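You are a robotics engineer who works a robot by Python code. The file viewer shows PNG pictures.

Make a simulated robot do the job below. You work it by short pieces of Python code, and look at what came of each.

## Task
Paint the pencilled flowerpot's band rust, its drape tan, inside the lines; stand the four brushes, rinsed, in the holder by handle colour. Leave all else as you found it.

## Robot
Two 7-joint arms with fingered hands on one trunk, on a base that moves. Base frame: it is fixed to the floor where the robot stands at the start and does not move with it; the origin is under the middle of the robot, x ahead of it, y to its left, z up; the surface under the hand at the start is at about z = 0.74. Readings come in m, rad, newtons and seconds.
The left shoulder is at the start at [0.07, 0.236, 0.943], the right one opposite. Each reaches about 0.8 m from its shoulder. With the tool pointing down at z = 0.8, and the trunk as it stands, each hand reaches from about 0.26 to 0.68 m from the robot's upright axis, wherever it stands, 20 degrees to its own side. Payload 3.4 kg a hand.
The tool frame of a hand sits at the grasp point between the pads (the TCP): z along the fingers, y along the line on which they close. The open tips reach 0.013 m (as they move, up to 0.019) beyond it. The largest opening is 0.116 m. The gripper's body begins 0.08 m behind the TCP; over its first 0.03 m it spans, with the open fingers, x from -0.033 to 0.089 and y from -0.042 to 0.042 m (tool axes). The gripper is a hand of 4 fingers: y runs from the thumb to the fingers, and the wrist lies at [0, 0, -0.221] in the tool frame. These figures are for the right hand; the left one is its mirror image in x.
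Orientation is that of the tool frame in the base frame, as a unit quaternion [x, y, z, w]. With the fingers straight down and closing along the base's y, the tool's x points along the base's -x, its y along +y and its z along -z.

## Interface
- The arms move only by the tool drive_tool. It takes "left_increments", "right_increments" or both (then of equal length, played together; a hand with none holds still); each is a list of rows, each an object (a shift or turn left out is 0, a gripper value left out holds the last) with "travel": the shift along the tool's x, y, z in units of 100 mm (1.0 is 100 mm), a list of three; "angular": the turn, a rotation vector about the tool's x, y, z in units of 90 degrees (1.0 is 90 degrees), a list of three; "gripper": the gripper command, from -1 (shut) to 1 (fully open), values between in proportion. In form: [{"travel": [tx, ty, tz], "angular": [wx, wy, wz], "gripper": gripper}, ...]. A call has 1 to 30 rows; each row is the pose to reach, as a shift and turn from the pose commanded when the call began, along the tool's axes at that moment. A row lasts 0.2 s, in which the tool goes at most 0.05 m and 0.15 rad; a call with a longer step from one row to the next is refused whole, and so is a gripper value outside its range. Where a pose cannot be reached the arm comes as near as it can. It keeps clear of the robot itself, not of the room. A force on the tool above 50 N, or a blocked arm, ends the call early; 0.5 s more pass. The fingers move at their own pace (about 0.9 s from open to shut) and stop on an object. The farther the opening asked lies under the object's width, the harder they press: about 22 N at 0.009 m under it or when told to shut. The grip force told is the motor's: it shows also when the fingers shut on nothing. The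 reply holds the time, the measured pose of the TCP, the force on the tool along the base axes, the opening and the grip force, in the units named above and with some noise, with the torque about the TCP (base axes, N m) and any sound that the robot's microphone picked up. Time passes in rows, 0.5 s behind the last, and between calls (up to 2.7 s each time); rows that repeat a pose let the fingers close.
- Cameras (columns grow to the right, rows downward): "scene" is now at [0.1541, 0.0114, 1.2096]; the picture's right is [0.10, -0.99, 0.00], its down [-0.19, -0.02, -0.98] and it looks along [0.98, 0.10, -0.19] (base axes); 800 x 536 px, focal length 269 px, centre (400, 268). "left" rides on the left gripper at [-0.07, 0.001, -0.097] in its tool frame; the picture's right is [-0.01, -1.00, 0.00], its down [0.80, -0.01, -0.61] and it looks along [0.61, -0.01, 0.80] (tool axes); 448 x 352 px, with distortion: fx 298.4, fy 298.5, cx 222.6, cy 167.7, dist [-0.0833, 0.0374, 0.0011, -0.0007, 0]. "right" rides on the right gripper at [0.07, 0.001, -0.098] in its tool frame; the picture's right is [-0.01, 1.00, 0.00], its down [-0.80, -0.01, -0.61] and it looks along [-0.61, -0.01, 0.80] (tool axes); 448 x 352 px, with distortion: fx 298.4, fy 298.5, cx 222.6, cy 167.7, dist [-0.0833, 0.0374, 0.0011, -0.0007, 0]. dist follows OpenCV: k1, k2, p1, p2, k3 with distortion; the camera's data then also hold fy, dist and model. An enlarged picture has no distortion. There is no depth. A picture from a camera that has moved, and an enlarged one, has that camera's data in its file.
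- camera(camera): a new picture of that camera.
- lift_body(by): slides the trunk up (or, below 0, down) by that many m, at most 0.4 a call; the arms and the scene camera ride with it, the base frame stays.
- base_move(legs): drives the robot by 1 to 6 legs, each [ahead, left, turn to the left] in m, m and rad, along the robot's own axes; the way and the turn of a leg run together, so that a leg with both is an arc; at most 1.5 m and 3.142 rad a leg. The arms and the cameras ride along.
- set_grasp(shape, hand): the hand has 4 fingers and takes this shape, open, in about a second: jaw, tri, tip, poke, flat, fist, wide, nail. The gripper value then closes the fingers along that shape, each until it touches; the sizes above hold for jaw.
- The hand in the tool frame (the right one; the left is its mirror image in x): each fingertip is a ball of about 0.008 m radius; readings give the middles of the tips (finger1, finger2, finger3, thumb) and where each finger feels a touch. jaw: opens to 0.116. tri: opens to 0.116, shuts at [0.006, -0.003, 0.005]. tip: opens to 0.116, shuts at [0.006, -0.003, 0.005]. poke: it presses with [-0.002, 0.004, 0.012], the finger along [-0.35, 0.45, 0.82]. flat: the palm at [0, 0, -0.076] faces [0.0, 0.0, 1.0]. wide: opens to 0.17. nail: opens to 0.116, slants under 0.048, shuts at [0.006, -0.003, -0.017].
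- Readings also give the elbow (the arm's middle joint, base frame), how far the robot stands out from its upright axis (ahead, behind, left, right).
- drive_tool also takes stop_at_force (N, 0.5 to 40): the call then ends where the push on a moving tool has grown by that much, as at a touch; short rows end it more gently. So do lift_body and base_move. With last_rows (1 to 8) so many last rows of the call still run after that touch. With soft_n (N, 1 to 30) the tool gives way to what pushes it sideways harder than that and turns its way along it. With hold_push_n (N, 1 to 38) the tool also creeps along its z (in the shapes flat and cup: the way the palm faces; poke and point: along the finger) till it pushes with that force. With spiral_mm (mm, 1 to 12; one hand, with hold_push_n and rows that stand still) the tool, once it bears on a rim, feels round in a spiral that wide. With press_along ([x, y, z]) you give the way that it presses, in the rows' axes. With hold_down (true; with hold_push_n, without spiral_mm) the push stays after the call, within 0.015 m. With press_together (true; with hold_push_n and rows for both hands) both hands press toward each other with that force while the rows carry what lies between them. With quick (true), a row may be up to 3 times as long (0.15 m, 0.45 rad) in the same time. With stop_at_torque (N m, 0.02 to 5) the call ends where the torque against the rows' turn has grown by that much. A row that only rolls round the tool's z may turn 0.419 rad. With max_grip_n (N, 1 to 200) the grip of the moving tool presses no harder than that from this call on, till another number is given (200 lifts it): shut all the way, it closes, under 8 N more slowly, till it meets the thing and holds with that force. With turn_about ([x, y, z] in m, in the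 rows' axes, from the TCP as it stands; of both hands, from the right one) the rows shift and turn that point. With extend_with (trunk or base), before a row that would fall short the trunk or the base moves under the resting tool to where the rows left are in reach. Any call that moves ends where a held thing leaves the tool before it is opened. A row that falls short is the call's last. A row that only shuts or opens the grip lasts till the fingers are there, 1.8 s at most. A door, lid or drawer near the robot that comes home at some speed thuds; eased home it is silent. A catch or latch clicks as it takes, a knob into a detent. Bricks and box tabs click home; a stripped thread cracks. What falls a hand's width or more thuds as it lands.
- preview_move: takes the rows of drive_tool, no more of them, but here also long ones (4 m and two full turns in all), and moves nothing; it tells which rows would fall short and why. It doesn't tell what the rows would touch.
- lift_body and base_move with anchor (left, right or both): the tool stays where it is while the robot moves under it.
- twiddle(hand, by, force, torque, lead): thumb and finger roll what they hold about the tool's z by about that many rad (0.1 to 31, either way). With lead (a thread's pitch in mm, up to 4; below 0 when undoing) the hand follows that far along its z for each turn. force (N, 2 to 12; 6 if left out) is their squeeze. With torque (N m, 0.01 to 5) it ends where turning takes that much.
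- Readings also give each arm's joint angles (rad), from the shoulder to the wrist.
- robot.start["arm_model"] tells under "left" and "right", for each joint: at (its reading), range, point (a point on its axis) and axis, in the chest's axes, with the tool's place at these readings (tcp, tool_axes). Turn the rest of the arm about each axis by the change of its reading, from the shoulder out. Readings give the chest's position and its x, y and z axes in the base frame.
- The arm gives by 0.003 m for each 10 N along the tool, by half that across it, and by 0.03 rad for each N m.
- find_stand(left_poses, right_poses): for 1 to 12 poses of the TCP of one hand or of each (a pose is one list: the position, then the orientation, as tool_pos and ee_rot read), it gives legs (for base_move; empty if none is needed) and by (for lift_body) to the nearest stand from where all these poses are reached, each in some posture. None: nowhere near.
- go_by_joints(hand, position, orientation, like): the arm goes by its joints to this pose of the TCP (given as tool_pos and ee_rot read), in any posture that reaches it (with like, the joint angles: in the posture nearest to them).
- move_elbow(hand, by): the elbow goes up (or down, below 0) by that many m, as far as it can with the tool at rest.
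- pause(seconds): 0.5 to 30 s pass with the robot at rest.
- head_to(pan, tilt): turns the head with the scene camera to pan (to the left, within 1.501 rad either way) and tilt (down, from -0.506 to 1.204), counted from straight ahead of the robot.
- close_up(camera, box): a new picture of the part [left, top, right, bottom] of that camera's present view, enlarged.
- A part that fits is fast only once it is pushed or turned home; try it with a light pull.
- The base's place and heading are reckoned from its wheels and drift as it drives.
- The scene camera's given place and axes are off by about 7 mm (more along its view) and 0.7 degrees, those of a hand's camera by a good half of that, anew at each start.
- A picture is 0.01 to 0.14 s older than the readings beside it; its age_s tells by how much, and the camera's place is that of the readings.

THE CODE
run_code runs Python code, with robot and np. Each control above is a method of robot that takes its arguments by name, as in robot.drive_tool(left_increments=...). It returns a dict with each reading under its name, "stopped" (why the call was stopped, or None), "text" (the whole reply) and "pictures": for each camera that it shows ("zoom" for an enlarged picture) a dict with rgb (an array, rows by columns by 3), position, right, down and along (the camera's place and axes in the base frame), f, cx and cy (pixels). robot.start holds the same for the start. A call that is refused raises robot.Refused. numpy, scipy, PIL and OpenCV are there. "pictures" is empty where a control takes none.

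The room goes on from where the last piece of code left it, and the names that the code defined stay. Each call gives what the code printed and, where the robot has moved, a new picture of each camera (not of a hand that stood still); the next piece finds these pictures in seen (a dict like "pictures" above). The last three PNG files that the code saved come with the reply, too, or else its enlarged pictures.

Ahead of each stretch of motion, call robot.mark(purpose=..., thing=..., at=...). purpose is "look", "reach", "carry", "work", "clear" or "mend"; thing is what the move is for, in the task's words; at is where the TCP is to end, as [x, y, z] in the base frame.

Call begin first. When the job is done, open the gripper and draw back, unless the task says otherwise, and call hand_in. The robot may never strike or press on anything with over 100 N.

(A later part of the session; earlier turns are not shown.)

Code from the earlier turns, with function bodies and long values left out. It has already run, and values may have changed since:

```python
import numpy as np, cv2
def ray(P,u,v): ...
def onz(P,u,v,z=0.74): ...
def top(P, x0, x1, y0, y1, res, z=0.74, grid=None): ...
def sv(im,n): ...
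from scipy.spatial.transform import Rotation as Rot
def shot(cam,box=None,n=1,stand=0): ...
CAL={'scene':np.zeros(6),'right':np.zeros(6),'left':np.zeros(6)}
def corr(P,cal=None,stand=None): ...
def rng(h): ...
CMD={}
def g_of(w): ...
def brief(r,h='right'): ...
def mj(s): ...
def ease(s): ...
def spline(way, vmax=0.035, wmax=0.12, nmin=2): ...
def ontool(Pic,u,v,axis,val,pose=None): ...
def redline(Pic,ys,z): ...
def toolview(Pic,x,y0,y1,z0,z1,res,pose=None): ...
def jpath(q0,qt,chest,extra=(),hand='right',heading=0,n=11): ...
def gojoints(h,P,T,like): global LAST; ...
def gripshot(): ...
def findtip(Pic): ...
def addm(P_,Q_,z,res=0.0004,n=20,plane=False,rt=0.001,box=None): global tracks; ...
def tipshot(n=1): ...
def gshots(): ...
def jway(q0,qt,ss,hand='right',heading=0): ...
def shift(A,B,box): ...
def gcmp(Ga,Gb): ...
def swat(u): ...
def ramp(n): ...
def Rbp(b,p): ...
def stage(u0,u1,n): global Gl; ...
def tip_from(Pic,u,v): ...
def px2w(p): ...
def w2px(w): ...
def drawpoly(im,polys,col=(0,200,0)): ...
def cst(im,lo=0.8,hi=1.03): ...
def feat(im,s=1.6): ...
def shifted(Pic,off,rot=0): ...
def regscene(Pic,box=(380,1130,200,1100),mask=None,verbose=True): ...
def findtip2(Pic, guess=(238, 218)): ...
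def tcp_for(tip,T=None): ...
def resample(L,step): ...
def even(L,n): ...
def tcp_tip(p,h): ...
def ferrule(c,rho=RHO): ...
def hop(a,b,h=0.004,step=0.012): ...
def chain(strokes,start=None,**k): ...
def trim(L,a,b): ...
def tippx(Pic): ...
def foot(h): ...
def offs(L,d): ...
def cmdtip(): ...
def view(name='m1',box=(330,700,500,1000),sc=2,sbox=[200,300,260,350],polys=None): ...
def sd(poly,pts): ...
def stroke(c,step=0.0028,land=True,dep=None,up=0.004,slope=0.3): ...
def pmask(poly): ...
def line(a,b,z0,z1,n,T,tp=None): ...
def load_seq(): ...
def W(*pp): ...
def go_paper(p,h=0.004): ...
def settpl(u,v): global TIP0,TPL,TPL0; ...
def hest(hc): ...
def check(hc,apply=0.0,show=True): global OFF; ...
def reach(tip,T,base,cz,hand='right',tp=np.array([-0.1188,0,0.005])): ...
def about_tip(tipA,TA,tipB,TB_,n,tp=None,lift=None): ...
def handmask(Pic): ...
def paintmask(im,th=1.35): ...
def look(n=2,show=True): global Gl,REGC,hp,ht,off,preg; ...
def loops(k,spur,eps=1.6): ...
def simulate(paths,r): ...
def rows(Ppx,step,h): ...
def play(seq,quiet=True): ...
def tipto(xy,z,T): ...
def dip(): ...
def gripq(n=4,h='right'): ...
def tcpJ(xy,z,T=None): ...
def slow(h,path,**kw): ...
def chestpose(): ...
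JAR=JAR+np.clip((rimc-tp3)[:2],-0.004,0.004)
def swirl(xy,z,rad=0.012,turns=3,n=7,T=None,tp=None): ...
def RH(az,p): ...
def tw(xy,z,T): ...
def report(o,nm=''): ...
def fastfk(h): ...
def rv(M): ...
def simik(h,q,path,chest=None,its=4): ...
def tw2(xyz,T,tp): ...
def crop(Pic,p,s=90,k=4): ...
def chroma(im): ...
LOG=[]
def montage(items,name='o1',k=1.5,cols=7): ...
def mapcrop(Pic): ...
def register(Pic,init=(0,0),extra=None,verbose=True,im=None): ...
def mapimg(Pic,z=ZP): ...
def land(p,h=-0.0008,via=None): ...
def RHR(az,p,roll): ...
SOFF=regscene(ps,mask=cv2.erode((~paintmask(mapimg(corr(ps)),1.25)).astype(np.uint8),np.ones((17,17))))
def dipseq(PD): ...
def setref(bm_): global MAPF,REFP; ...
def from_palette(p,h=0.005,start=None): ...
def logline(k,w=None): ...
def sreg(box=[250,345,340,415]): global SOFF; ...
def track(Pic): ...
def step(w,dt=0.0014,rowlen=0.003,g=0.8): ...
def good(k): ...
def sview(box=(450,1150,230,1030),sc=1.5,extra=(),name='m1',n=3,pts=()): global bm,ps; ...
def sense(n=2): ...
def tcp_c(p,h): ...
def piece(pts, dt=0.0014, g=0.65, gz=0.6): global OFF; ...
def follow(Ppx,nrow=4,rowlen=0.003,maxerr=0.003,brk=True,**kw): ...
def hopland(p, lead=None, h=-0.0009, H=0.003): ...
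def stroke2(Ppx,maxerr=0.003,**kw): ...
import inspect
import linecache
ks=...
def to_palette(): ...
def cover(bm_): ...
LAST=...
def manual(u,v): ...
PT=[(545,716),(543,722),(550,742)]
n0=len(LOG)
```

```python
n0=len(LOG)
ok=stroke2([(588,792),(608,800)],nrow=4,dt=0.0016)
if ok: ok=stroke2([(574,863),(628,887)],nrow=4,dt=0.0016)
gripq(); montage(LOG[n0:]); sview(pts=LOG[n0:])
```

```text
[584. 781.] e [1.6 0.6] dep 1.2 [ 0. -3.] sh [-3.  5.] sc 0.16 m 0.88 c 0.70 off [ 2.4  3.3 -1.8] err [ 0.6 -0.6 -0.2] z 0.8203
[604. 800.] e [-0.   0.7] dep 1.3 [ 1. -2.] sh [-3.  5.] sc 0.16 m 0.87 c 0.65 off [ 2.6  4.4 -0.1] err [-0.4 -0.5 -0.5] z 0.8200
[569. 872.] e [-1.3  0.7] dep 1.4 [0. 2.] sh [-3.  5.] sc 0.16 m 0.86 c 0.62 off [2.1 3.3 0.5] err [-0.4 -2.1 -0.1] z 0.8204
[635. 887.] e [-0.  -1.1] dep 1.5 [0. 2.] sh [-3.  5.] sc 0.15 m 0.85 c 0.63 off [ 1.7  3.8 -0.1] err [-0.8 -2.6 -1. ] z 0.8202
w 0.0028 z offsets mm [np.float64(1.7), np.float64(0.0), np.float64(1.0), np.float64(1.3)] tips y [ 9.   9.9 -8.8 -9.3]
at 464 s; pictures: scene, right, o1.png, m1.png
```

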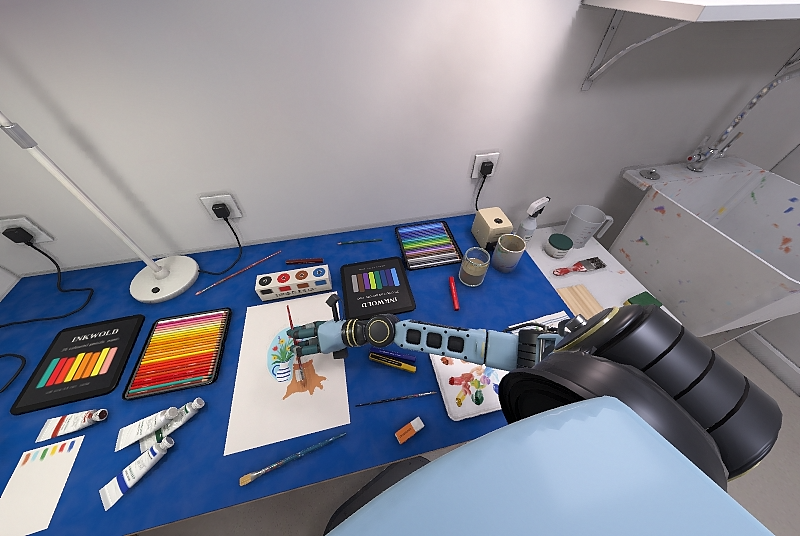

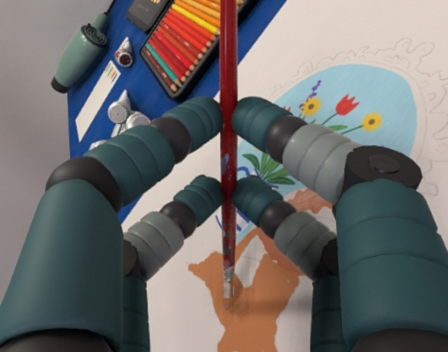

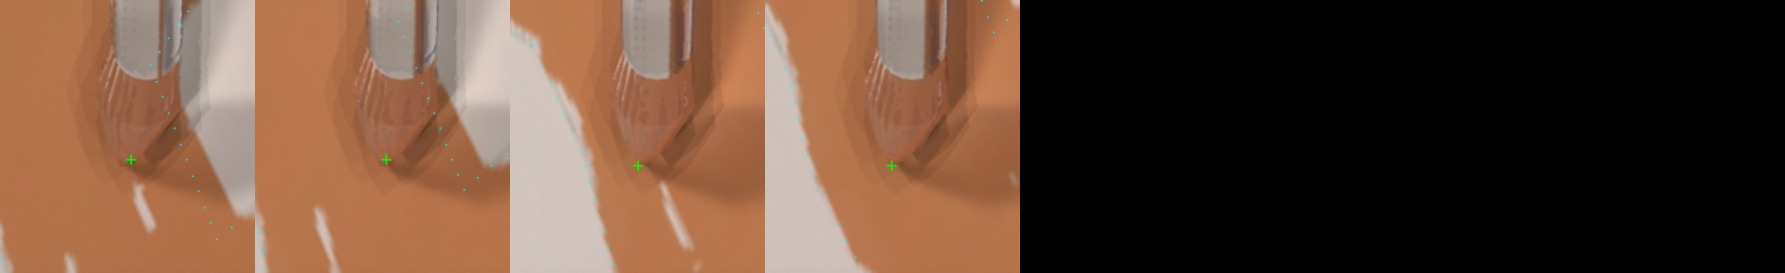

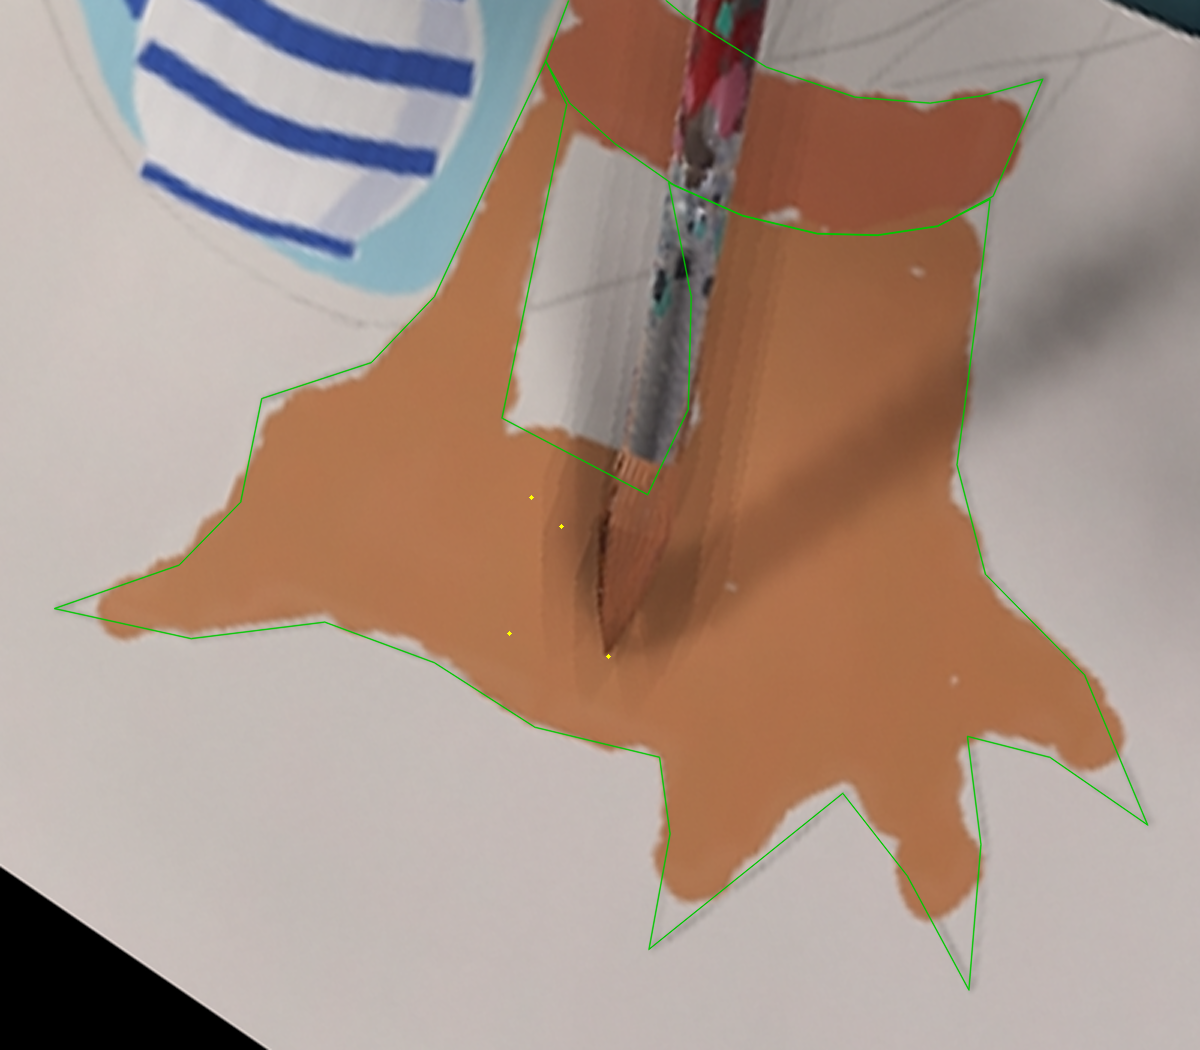

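```python
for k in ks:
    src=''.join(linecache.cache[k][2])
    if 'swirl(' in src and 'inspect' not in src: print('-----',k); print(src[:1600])
hs=shot('scene',[245,250,345,317],4); sv(hs['rgb'],'s1')
```

```text
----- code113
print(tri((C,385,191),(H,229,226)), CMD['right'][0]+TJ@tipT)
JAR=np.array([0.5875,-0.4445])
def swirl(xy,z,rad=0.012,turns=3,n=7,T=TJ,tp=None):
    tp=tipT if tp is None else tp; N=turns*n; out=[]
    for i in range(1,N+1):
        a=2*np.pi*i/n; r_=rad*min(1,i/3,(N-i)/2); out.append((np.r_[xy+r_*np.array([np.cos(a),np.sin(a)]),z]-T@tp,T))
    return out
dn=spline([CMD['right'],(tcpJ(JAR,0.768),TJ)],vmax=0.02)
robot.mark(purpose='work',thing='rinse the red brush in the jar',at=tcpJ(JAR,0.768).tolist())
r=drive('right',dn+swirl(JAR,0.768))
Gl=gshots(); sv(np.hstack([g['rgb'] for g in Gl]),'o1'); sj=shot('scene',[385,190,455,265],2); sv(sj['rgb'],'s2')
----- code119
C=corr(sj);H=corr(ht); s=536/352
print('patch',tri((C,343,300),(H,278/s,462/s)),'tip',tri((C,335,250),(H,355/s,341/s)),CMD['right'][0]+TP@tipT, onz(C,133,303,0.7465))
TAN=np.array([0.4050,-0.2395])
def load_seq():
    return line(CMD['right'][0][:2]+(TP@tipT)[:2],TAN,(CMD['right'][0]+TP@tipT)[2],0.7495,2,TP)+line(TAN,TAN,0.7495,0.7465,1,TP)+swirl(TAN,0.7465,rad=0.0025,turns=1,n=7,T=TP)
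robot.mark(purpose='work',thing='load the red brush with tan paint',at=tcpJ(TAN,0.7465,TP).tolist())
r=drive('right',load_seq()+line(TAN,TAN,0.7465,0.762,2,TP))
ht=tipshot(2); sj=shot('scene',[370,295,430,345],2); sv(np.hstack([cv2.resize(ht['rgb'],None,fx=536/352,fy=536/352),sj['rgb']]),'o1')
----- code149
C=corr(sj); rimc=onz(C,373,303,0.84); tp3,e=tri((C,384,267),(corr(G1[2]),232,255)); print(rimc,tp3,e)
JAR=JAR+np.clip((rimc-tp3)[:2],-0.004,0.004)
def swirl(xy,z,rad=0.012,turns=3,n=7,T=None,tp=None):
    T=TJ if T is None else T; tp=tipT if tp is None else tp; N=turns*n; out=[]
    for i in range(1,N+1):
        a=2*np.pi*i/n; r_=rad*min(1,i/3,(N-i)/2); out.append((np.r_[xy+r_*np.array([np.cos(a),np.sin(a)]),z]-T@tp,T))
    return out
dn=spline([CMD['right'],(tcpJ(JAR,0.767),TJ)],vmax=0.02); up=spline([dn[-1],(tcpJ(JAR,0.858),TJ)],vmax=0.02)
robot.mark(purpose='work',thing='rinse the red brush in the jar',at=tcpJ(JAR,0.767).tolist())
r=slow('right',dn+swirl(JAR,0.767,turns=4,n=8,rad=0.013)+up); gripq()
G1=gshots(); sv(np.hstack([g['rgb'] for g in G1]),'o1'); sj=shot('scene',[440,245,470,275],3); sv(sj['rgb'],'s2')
at 464 s; pictures: s1.png
```

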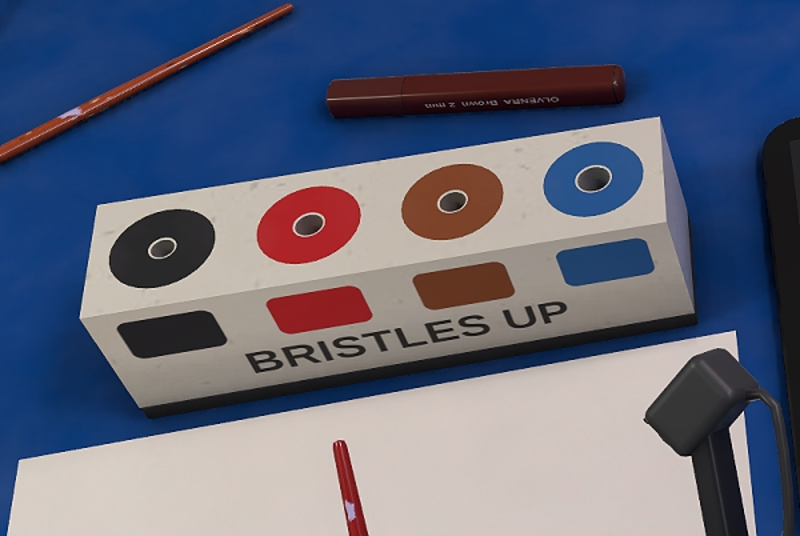

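```python
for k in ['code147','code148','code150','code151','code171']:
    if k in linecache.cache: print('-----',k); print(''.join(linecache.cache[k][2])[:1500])
print(rng('right').round(2)); print(LAST['right_joint angles']); print(chestpose())
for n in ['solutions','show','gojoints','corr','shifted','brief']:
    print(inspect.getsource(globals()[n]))
print({k:v for k,v in LAST.items() if k not in('text','pictures')})
```

```text
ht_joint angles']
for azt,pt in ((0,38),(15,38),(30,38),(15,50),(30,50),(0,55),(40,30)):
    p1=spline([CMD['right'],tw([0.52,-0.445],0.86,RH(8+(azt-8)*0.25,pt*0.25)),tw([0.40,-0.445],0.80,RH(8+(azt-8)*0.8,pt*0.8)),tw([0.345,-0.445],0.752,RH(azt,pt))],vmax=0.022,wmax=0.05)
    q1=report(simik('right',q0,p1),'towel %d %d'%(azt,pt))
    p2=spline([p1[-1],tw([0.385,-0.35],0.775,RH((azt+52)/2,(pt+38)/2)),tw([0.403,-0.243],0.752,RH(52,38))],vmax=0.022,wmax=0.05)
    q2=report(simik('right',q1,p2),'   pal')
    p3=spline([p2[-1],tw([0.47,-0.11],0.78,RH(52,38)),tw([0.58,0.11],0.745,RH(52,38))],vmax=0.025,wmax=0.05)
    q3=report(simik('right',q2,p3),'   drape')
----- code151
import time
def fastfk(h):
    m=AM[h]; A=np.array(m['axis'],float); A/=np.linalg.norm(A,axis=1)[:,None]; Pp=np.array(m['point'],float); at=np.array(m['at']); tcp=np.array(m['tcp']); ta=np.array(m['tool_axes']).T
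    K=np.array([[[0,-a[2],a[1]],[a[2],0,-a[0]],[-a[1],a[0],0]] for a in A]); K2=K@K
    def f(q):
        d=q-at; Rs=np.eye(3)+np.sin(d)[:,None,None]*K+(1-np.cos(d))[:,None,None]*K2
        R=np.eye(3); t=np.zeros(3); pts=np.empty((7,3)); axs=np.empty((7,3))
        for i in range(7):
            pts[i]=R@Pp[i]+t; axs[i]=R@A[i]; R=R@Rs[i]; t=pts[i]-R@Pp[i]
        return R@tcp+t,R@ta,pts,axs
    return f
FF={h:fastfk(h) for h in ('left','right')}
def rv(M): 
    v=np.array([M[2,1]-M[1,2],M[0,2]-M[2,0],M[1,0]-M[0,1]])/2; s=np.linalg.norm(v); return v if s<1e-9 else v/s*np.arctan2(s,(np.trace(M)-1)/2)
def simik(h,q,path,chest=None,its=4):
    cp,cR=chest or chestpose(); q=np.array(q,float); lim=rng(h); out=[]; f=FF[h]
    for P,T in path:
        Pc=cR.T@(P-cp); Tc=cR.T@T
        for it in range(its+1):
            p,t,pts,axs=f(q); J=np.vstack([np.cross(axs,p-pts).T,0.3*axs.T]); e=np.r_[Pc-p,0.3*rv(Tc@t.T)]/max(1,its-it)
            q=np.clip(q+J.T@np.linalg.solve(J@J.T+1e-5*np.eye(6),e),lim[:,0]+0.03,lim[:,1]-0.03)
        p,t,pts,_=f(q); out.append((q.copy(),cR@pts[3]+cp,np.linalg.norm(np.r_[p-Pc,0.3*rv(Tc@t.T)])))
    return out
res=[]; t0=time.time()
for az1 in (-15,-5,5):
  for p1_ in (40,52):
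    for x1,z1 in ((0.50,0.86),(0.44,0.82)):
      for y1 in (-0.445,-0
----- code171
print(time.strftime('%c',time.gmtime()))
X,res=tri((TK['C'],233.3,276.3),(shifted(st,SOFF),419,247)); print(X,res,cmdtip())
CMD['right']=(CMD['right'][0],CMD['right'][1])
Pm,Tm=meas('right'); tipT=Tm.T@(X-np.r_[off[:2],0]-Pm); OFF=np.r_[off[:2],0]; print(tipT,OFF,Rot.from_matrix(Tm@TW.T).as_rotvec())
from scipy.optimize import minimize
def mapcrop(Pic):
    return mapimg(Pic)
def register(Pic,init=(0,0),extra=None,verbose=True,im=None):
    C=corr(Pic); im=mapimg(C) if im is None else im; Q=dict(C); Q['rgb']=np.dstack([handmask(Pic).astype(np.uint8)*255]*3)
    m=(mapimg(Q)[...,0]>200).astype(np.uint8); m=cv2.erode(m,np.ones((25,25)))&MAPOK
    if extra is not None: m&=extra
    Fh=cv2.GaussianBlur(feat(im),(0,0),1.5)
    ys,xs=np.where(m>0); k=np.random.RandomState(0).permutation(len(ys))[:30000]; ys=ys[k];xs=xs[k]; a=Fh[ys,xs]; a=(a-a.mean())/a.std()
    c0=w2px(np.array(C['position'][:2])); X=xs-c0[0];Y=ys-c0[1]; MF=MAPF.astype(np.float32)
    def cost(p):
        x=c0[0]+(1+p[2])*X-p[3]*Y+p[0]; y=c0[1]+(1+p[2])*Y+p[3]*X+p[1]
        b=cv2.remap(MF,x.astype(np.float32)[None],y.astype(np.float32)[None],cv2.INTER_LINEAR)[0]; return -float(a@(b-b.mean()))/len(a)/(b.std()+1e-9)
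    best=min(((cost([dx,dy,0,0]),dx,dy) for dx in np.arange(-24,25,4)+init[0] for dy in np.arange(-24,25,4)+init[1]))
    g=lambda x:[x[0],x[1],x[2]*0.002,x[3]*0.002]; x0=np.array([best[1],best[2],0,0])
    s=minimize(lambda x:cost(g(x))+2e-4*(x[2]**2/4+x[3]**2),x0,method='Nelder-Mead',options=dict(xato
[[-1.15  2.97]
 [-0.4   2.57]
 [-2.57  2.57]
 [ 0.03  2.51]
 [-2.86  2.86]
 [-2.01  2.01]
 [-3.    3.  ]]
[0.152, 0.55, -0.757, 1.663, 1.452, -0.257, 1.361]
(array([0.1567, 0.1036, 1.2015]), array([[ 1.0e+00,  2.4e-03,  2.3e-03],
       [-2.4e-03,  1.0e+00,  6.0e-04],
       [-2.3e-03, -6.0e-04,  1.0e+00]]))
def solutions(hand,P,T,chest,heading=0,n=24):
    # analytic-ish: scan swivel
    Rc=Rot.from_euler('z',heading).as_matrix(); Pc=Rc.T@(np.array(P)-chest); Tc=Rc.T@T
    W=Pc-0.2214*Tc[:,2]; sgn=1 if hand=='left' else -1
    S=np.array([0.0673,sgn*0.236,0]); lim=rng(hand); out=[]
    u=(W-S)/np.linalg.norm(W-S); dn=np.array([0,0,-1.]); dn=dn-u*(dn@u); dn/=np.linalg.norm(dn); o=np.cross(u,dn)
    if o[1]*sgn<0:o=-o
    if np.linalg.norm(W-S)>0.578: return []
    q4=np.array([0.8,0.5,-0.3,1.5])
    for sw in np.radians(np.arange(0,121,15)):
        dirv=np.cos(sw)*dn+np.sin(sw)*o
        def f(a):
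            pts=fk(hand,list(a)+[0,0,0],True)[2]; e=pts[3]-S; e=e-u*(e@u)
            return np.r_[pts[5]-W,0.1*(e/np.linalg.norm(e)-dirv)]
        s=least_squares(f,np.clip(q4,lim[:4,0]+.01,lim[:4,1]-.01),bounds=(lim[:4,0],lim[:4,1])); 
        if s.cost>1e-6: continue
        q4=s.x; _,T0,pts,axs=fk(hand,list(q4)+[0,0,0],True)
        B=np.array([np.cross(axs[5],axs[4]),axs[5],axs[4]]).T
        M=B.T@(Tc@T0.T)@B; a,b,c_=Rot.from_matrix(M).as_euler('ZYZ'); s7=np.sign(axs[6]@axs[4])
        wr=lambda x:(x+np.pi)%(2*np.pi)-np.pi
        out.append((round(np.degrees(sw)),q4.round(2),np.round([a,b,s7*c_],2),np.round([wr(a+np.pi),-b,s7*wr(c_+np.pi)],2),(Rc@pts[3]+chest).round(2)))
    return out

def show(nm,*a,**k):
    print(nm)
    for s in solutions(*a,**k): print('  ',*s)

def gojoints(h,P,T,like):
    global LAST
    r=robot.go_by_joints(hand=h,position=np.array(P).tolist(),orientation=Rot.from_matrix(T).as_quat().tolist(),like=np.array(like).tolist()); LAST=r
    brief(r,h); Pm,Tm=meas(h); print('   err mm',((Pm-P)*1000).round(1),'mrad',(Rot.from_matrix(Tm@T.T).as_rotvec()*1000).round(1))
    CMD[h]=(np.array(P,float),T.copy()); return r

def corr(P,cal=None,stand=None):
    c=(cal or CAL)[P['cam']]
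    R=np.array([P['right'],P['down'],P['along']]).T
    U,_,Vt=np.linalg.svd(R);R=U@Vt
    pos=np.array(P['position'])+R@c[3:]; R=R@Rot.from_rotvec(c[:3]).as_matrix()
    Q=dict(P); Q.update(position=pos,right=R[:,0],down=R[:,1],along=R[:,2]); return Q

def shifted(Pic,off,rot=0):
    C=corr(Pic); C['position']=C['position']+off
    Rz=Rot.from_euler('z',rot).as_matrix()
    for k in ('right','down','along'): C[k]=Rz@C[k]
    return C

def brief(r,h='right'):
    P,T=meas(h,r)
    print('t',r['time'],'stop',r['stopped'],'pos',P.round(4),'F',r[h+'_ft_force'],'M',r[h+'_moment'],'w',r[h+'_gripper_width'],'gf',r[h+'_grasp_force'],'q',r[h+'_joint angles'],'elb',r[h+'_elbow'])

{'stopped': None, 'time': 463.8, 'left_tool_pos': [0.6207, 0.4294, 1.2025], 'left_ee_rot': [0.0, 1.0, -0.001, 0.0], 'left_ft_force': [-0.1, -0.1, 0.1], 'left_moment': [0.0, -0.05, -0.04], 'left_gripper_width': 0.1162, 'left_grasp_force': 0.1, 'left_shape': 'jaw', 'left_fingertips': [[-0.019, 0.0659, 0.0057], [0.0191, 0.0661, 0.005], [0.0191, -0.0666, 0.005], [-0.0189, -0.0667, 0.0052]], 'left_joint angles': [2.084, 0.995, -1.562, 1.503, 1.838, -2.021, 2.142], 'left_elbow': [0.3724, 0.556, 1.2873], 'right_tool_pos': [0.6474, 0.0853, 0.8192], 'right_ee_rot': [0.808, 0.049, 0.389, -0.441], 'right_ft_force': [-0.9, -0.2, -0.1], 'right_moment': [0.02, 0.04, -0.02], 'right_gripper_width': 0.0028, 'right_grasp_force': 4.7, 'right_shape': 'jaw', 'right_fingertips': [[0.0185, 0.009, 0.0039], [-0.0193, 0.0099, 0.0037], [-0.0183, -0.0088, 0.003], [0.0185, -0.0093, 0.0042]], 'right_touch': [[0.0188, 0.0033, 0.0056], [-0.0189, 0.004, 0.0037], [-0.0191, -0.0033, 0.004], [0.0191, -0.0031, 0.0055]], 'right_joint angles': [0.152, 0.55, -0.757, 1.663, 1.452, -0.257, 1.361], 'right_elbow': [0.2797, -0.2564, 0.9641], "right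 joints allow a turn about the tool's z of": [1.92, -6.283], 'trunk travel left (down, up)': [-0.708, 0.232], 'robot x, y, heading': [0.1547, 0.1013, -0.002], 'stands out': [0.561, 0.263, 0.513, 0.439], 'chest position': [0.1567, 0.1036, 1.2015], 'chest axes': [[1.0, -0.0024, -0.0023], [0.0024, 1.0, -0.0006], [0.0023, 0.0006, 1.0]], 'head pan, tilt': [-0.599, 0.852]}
at 464 s; pictures: none, as the robot has not moved
```

```python
C=shifted(hs,SOFF); print(SOFF,C['position'],CAL.keys(), robot.start['stands out'])
# holder corners
for nm,b,t in (('left',(147,418),(80.5,318.5)),('right',(697,323),(667,222))):
    B=onz(C,*b,0.7396); o,d=ray(C,*t); s=((B[:2]-o[:2])@d[:2])/(d[:2]@d[:2]); print(nm,B,o+s*d)
HP={'black':(162,248),'red':(309,224.5),'brown':(452.5,201.5),'blue':(593.5,179.5)}
for z in (0.80,0.805,0.81):
    H_={k:onz(C,*v,z) for k,v in HP.items()}; A=np.array(list(H_.values())); print(z,A[:,:2].round(4).tolist(),np.linalg.norm(np.diff(A,axis=0),axis=1).round(4))
hz=shot('scene',[255,268,330,292],6); sv(hz['rgb'],'s1')
im=top(C,0.80,0.90,-0.08,0.135,0.00012,0.805,grid=0.01); sv(im,'o1')
```

```text
[-5.27401328e-05  1.53400939e-03  0.00000000e+00] [0.27363112 0.05364607 1.40614767] dict_keys(['scene', 'right', 'left']) [0.561, 0.263, 0.514, 0.399]
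left [0.86526064 0.1296258  0.7396    ] [0.86526677 0.12957806 0.80101731]
right [ 0.79133473 -0.05596221  0.7396    ] [ 0.79125365 -0.05634377  0.80069275]
0.8 [[0.8818, 0.0972], [0.8631, 0.0504], [0.8444, 0.0039], [0.8255, -0.0427]] [0.0504 0.0502 0.0502]
0.805 [[0.8768, 0.0968], [0.8582, 0.0504], [0.8397, 0.0043], [0.8209, -0.0419]] [0.05   0.0498 0.0498]
0.81 [[0.8718, 0.0965], [0.8533, 0.0505], [0.835, 0.0047], [0.8164, -0.0411]] [0.0496 0.0493 0.0494]
at 464 s; pictures: s1.png, o1.png
```

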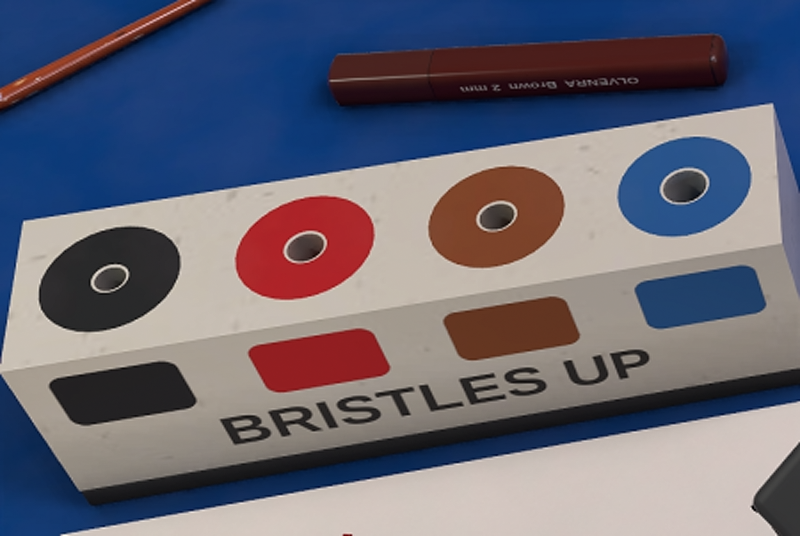

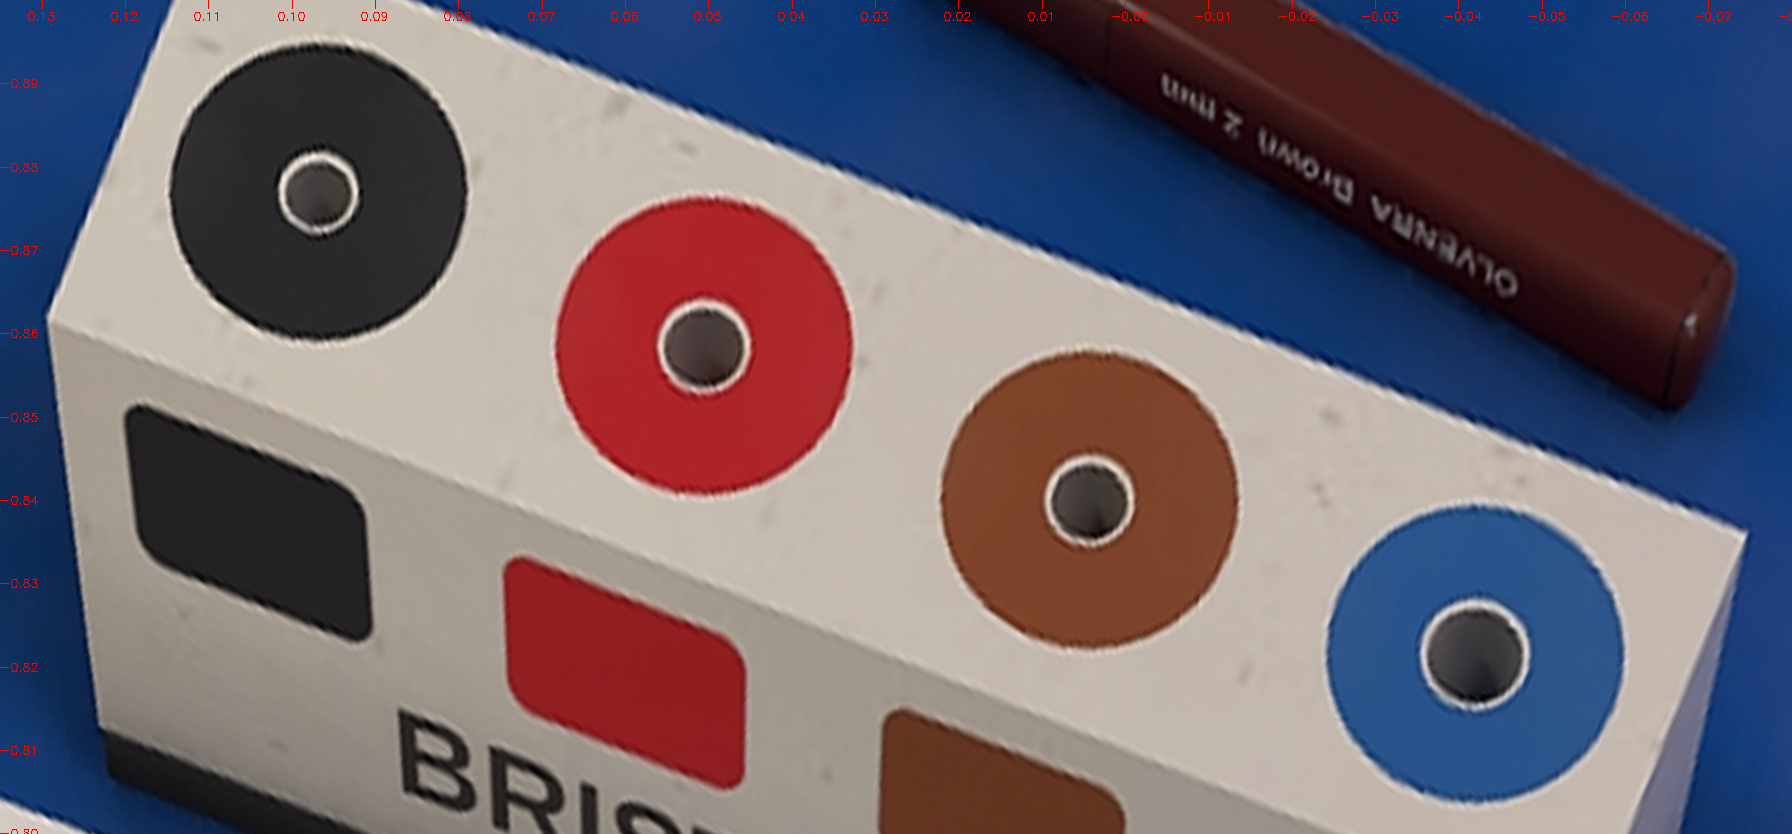

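```python
ZH=0.801; HOLE={k:onz(C,*v,ZH) for k,v in HP.items()}; print({k:v.round(4) for k,v in HOLE.items()})
q0=LAST['right_joint angles']; P0,T0=CMD['right']
def hspline(way,vmax=0.025,wmax=0.06):
    # way: list of (P,(az,pitch,roll)); smooth in position and in the three angles
    from scipy.interpolate import PchipInterpolator
    X=np.array([np.r_[w[0],w[1]] for w in way],float); Ts=[RHR(*w[1]) for w in way]
    d=[max(np.linalg.norm(X[i+1,:3]-X[i,:3])/vmax,np.radians(np.linalg.norm(X[i+1,3:]-X[i,3:]))/wmax,1e-3) for i in range(len(way)-1)]
    t=np.r_[0,np.cumsum(d)]; fp=PchipInterpolator(t,X); n=int(np.ceil(t[-1]))+2
    while True:
        v=np.minimum(1,np.minimum((np.arange(n)+0.7)/2.5,(n-np.arange(n)-0.5)/3.0)); s=np.minimum(np.cumsum(v)/v.sum()*t[-1],t[-1])
        out=[(x[:3],RHR(*x[3:])) for x in fp(s)]; al=[(X[0,:3],Ts[0])]+out
        if all(np.linalg.norm(al[i+1][0]-al[i][0])<=min(0.049,vmax*1.3) and Rot.from_matrix(al[i][1].T@al[i+1][1]).magnitude()<=min(0.148,wmax*1.25) for i in range(n)): return out
        n+=1
for azj in (-30,-10,10,25):
    A=(azj,0,0); PJ=tcpJ(JAR,0.858,RHR(*A))
    p1=hspline([(P0+[0,0,0.004],(52,18,45)),(P0+[-0.01,-0.05,0.05],(48,16,40)),(np.array([0.6,-0.25,0.97]),((52+azj*2)/3,5,12)),(PJ,A)])
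    q1=report(simik('right',q0,p1),'jar az %d'%azj)
    q2=report(simik('right',q1,hspline([(PJ,A),(PJ-[0,0,0.09],A),(PJ,A)])),'  dip')
    for azh in (-15,0,20):
      for sg in (-1,1):
        PH=HOLE['red']+[0,0,0.1]
        p3=hspline([(PJ,A),(PJ+[0.02,0.06,0.02],(azj,0,sg*30)),(np.array([0.76,-0.12,0.97]),((azj+azh)/2,0,sg*150)),(PH,(azh,0,sg*180)),(PH-[0,0,0.055],(azh,0,sg*180))])
        report(simik('right',q2,p3),'     hold az %d sg %d'%(azh,sg))
```

```text
{'black': array([0.8808, 0.0971, 0.801 ]), 'red': array([0.8621, 0.0504, 0.801 ]), 'brown': array([0.8435, 0.0039, 0.801 ]), 'blue': array([ 0.8245, -0.0425,  0.801 ])}
jar az -30 31 max step [0.08 0.06 0.09 0.09 0.05 0.02 0.05] end [-0.39  0.06  0.65  2.07  0.35 -0.2   1.5 ] [ 0.14 -0.17  0.94] err 0.0000
  dip 10 max step [0.01 0.01 0.03 0.1  0.   0.1  0.01] end [-0.39  0.06  0.65  2.07  0.36 -0.2   1.5 ] [ 0.14 -0.17  0.94] err 0.0000
     hold az -15 sg -1 61 max step [2.2  2.91 2.69 0.3  2.69 3.95 2.44] end [2.94 2.54 1.99 0.06 0.66 1.98 2.97] [ 0.19 -0.27  0.96] err 1.3555
     hold az -15 sg 1 61 max step [0.38 0.29 0.14 0.84 0.21 0.16 0.08] end [ 0.24  0.06 -0.57  1.46  1.55  0.86  2.97] [ 0.31 -0.13  0.94] err 0.2019
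     hold az 0 sg -1 63 max step [0.06 0.04 0.07 0.17 0.07 0.06 0.18] end [ 0.73 -0.2  -0.8   0.34 -1.86 -0.71  0.87] [ 0.41 -0.06  1.02] err 0.0000
     hold az 0 sg 1 63 max step [0.08 0.1  0.17 0.17 0.19 0.13 0.07] end [ 0.75 -0.17 -0.98  0.36  1.49  0.73  2.97] [ 0.42 -0.06  1.02] err 0.3043
     hold az 20 sg -1 65 max step [0.06 0.21 0.28 0.14 0.22 0.22 0.24] end [ 0.59 -0.32  0.39  0.59 -1.12  0.52 -1.04] [ 0.39 -0.06  1.  ] err 0.0001
     hold az 20 sg 1 65 max step [0.06 0.03 0.1  0.14 0.13 0.06 0.19] end [ 0.61 -0.36  0.51  0.59  1.88 -0.55  2.13] [ 0.39 -0.05  1.  ] err 0.0837
jar az -10 27 max step [0.09 0.06 0.1  0.08 0.05 0.03 0.05] end [-0.91  0.74  0.59  1.92  0.97  0.25  1.55] [ 0.09 -0.33  1.07] err 0.0000
  dip 10 max step [0.06 0.02 0.11 0.1  0.03 0.08 0.01] end [-0.91  0.74  0.59  1.92  0.97  0.25  1.54] [ 0.09 -0.33  1.07] err 0.0000
     hold az -15 sg -1 61 max step [0.48 0.91 2.3  0.3  2.32 1.03 1.  ] end [ 1.   -0.37  2.54  0.19  1.18 -0.95  0.88] [ 0.43 -0.05  1.04] err 0.8157
     hold az -15 sg 1 61 max step [1.5  0.51 0.29 1.71 0.26 0.34 0.08] end [ 1.59 -0.37 -0.81  0.06  1.29  1.12  2.97] [ 0.47 -0.02  1.23] err 0.6826
     hold az 0 sg -1 61 max step [0.08 0.05 0.08 0.17 0.14 0.06 0.18] end [ 0.72 -0.2  -0.75  0.34 -1.91 -0.7   0.87] [ 0.41 -0.06  1.02] err 0.0000
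     hold az 0 sg 1 61 max step [0.09 0.13 0.2  0.17 0.22 0.19 0.07] end [ 0.75 -0.17 -0.98  0.36  1.49  0.73  2.97] [ 0.42 -0.06  1.02] err 0.3043
     hold az 20 sg -1 63 max step [0.06 0.11 0.12 0.14 0.1  0.11 0.16] end [ 0.58 -0.29  0.28  0.59 -0.99  0.49 -1.07] [ 0.39 -0.06  1.  ] err 0.0000
     hold az 20 sg 1 63 max step [0.06 0.05 0.09 0.14 0.14 0.06 0.19] end [ 0.61 -0.36  0.52  0.59  1.87 -0.55  2.13] [ 0.39 -0.05  1.  ] err 0.0538
jar az 10 25 max step [0.06 0.14 0.06 0.08 0.05 0.14 0.05] end [-0.32  1.86 -0.89  1.63  1.51  1.24  1.8 ] [ 0.26 -0.4   1.25] err 0.0000
  dip 10 max step [0.03 0.14 0.05 0.1  0.11 0.05 0.02] end [-0.33  1.86 -0.88  1.63  1.51  1.25  1.8 ] [ 0.26 -0.4   1.25] err 0.0000
     hold az -15 sg -1 62 max step [0.17 0.33 0.07 0.67 0.04 0.13 0.3 ] end [ 0.61  0.18 -1.03  1.22  2.05  1.12 -2.97] [ 0.39 -0.16  0.99] err 0.1237
     hold az -15 sg 1 62 max step [1.07 0.7  0.21 2.02 0.27 0.14 0.24] end [ 1.09 -0.37 -0.8   0.06  1.43  1.01  2.97] [ 0.45 -0.02  1.11] err 0.3587
     hold az 0 sg -1 61 max step [0.05 0.11 0.05 0.17 0.08 0.03 0.15] end [ 0.81 -0.15 -1.29  0.35  1.79  0.79 -2.28] [ 0.42 -0.07  1.02] err 0.0000
     hold az 0 sg 1 61 max step [0.07 0.11 0.11 0.17 0.15 0.06 0.1 ] end [ 0.75 -0.17 -0.99  0.36  1.5   0.74  2.97] [ 0.42 -0.06  1.02] err 0.3043
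     hold az 20 sg -1 61 max step [0.06 0.09 0.08 0.14 0.11 0.06 0.16] end [ 0.81  0.11 -1.35  0.59  1.38  0.58 -1.89] [ 0.43 -0.14  1.02] err 0.0000
     hold az 20 sg 1 61 max step [0.05 0.21 0.22 0.14 0.13 0.16 0.19] end [ 0.58 -0.31  0.34  0.59  2.08 -0.5   2.09] [ 0.39 -0.06  1.  ] err 0.0051
jar az 25 25 max step [0.15 0.12 0.2  0.09 0.29 0.09 0.33] end [-0.38  0.69  0.74  1.34  2.34 -1.15 -0.04] [ 0.17 -0.32  1.01] err 0.0000
  dip 10 max step [0.06 0.02 0.04 0.12 0.01 0.05 0.08] end [-0.38  0.69  0.74  1.34  2.34 -1.15 -0.04] [ 0.17 -0.32  1.01] err 0.0000
     hold az -15 sg -1 63 max step [1.26 2.89 2.69 0.55 3.45 3.59 1.13] end [ 2.94  2.54 -2.54  0.06 -2.8  -1.98 -2.97] [ 0.2  -0.3   0.99] err 0.9058
     hold az -15 sg 1 63 max step [2.23 2.91 3.35 0.41 5.66 1.25 3.77] end [ 2.94  2.54 -2.54  0.06 -2.83 -1.98 -2.97] [ 0.2  -0.3   0.99] err 0.8986
     hold az 0 sg -1 62 max step [0.08 0.09 0.04 0.18 0.11 0.11 0.07] end [ 0.67 -0.33  0.02  0.35  0.34  0.61 -2.13] [ 0.41 -0.04  1.02] err 0.0604
     hold az 0 sg 1 62 max step [0.09 0.18 0.15 0.21 0.1  0.12 0.12] end [ 0.67 -0.37  0.51  0.4   2.83 -0.58  1.17] [ 0.4  -0.05  1.01] err 0.1568
     hold az 20 sg -1 61 max step [0.12 0.08 0.22 0.14 0.09 0.17 0.16] end [ 0.73  0.08 -1.08  0.59  1.08  0.51 -1.84] [ 0.42 -0.13  1.01] err 0.0000
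     hold az 20 sg 1 61 max step [0.05 0.11 0.06 0.14 0.02 0.1  0.06] end [ 0.57 -0.16 -0.13  0.59  2.75 -0.42  1.87] [ 0.39 -0.09  0.99] err 0.0017
at 464 s; pictures: none, as the robot has not moved
```

```python
Lp=shot('left',None,3); sv(cv2.resize(Lp['rgb'],None,fx=2.5,fy=2.5,interpolation=cv2.INTER_CUBIC),'o1')
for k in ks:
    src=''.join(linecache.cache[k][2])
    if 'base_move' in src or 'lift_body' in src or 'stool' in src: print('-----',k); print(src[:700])
print(robot.start['text'][:1500] if 'text' in robot.start else robot.start.keys())
```

```text
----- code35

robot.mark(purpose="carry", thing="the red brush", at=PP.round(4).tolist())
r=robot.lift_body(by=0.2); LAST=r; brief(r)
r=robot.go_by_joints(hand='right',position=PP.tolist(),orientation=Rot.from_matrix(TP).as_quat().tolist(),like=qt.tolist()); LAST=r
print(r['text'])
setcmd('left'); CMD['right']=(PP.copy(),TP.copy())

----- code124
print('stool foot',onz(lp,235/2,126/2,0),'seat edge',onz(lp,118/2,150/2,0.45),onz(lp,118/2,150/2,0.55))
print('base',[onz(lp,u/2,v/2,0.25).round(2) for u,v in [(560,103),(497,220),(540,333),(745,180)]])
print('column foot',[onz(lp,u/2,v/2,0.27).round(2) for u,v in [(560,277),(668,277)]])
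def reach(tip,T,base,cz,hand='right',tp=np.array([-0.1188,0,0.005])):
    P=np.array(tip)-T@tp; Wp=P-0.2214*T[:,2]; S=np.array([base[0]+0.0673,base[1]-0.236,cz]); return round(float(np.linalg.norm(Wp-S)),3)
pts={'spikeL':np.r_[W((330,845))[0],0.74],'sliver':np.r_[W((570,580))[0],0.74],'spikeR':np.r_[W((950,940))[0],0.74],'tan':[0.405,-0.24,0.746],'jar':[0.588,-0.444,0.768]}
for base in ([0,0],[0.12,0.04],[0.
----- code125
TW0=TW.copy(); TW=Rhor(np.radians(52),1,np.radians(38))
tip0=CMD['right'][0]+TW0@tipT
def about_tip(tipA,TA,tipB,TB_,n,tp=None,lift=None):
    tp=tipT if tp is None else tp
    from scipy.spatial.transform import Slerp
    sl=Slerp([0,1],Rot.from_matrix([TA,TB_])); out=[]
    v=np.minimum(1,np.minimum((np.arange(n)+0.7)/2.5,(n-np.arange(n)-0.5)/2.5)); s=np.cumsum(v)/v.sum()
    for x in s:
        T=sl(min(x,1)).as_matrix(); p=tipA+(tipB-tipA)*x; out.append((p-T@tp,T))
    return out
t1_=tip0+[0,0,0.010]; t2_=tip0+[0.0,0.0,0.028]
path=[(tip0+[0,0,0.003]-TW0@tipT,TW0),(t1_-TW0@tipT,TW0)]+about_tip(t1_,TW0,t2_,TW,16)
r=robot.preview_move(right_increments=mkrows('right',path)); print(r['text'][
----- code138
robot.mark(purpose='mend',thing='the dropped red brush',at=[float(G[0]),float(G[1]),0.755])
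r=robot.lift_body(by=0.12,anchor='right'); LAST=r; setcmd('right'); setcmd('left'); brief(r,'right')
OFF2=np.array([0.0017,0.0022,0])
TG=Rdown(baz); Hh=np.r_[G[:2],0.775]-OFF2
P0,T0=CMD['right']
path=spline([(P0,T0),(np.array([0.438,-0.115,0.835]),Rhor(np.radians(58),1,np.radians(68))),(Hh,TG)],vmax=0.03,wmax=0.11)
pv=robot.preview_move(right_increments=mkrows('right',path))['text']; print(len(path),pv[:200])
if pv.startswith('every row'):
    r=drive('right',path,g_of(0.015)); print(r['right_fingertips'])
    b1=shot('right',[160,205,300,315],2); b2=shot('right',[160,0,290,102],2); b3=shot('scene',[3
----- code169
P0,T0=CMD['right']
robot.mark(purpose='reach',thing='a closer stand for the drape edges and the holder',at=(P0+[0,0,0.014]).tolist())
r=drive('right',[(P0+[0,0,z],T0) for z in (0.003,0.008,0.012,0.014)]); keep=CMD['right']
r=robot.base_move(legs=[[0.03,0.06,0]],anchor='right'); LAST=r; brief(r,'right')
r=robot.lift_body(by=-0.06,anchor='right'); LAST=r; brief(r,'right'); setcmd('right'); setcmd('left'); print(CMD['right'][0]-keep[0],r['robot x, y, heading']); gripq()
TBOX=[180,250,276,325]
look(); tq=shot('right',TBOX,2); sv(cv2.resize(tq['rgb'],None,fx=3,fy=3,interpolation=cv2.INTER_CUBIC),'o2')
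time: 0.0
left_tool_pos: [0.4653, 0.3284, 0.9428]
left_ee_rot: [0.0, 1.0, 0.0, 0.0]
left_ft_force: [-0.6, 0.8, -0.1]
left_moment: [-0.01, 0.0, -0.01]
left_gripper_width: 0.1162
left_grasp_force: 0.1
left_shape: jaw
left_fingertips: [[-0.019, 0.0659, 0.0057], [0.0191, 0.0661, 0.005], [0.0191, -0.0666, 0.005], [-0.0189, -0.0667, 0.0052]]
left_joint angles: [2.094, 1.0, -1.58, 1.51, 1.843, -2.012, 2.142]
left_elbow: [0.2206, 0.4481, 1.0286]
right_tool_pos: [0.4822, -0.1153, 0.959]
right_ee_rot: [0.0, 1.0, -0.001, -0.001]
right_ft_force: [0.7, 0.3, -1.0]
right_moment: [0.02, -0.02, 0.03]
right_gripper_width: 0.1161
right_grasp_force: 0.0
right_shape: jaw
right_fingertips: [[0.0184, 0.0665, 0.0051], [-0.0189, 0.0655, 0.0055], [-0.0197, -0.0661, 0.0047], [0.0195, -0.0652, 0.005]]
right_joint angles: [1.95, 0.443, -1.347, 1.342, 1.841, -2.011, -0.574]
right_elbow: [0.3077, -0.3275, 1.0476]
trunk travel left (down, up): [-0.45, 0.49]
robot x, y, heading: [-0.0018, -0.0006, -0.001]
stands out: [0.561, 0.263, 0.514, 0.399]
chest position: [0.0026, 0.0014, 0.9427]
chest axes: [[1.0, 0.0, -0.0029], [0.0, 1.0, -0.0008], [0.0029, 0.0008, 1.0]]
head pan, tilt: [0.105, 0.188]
at 464 s; pictures: o1.png
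```

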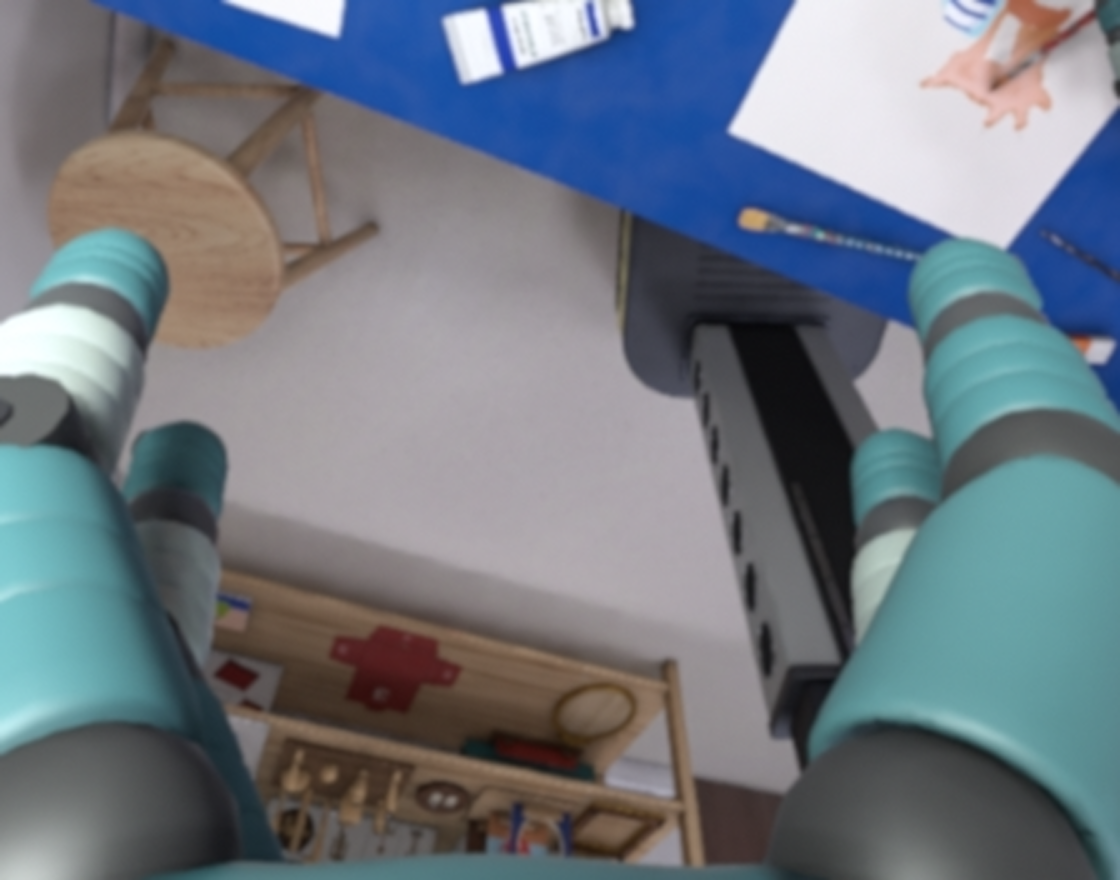

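```python
C=corr(Lp); s=2.5
print('stool foot',onz(C,378/s,228/s,0).round(3),'foot2',onz(C,315/s,92/s,0).round(2),'seat edge',onz(C,283/s,250/s,0.45).round(2),onz(C,283/s,250/s,0.6).round(2))
for z in (0.2,0.27,0.33):
    print(z,'column foot',[onz(C,u/s,v/s,z)[:2].round(3).tolist() for u,v in [(696,324),(728,325),(822,325)]],'base',[onz(C,u/s,v/s,z)[:2].round(3).tolist() for u,v in [(622,210),(622,330),(680,394),(886,325)]])
# column's left front edge: foot and a high point lie on one vertical
for a,b in (((728,325),(843,664)),((696,324),(790,668))):
    o,d1=ray(C,a[0]/s,a[1]/s); o,d2=ray(C,b[0]/s,b[1]/s); print(o.round(3),np.degrees(np.arctan2(d1[1],d1[0])),np.degrees(np.arctan2(d2[1],d2[0])))
    F=onz(C,a[0]/s,a[1]/s,0.27); t=np.linalg.norm(F[:2]-o[:2])/np.linalg.norm(d2[:2]); print('carriage bottom',(o+t*d2).round(3))
print('edge',[round(float(onz(C,u/s,v/s,0.7396)[:2]@[0.930,-0.367]),3) for u,v in [(95,2),(622,208),(915,325)]])
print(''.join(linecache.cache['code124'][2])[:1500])
```

```text
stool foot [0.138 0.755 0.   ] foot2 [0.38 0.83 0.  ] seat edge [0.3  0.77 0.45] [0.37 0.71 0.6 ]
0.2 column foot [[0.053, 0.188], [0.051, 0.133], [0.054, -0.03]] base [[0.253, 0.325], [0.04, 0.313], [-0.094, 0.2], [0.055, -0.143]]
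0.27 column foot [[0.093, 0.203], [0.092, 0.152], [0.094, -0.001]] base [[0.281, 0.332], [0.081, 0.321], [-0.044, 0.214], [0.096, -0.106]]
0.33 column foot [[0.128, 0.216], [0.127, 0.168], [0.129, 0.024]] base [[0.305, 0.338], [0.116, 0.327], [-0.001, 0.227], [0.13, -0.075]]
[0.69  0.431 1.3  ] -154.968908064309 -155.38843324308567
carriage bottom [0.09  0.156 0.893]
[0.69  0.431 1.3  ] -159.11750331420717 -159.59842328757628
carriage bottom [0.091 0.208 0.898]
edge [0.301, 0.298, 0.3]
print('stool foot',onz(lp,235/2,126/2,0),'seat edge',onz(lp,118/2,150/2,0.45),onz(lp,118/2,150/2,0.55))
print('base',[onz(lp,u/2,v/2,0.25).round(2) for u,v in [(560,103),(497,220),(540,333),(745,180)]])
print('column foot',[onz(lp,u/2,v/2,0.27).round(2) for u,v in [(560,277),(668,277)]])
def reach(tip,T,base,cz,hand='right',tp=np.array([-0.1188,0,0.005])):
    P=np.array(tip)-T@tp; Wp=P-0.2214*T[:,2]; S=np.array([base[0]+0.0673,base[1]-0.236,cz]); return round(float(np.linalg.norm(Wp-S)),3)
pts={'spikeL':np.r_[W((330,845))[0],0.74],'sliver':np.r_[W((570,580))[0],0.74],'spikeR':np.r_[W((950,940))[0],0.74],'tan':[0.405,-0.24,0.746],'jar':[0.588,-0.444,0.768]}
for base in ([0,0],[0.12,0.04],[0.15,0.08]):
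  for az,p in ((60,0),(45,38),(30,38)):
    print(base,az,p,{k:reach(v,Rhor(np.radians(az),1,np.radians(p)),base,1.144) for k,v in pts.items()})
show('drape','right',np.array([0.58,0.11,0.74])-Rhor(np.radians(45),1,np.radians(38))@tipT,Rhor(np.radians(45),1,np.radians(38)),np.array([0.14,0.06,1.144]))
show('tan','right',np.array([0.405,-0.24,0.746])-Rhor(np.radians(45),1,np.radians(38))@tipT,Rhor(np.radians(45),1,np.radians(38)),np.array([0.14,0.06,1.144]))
at 464 s; pictures: none, as the robot has not moved
```

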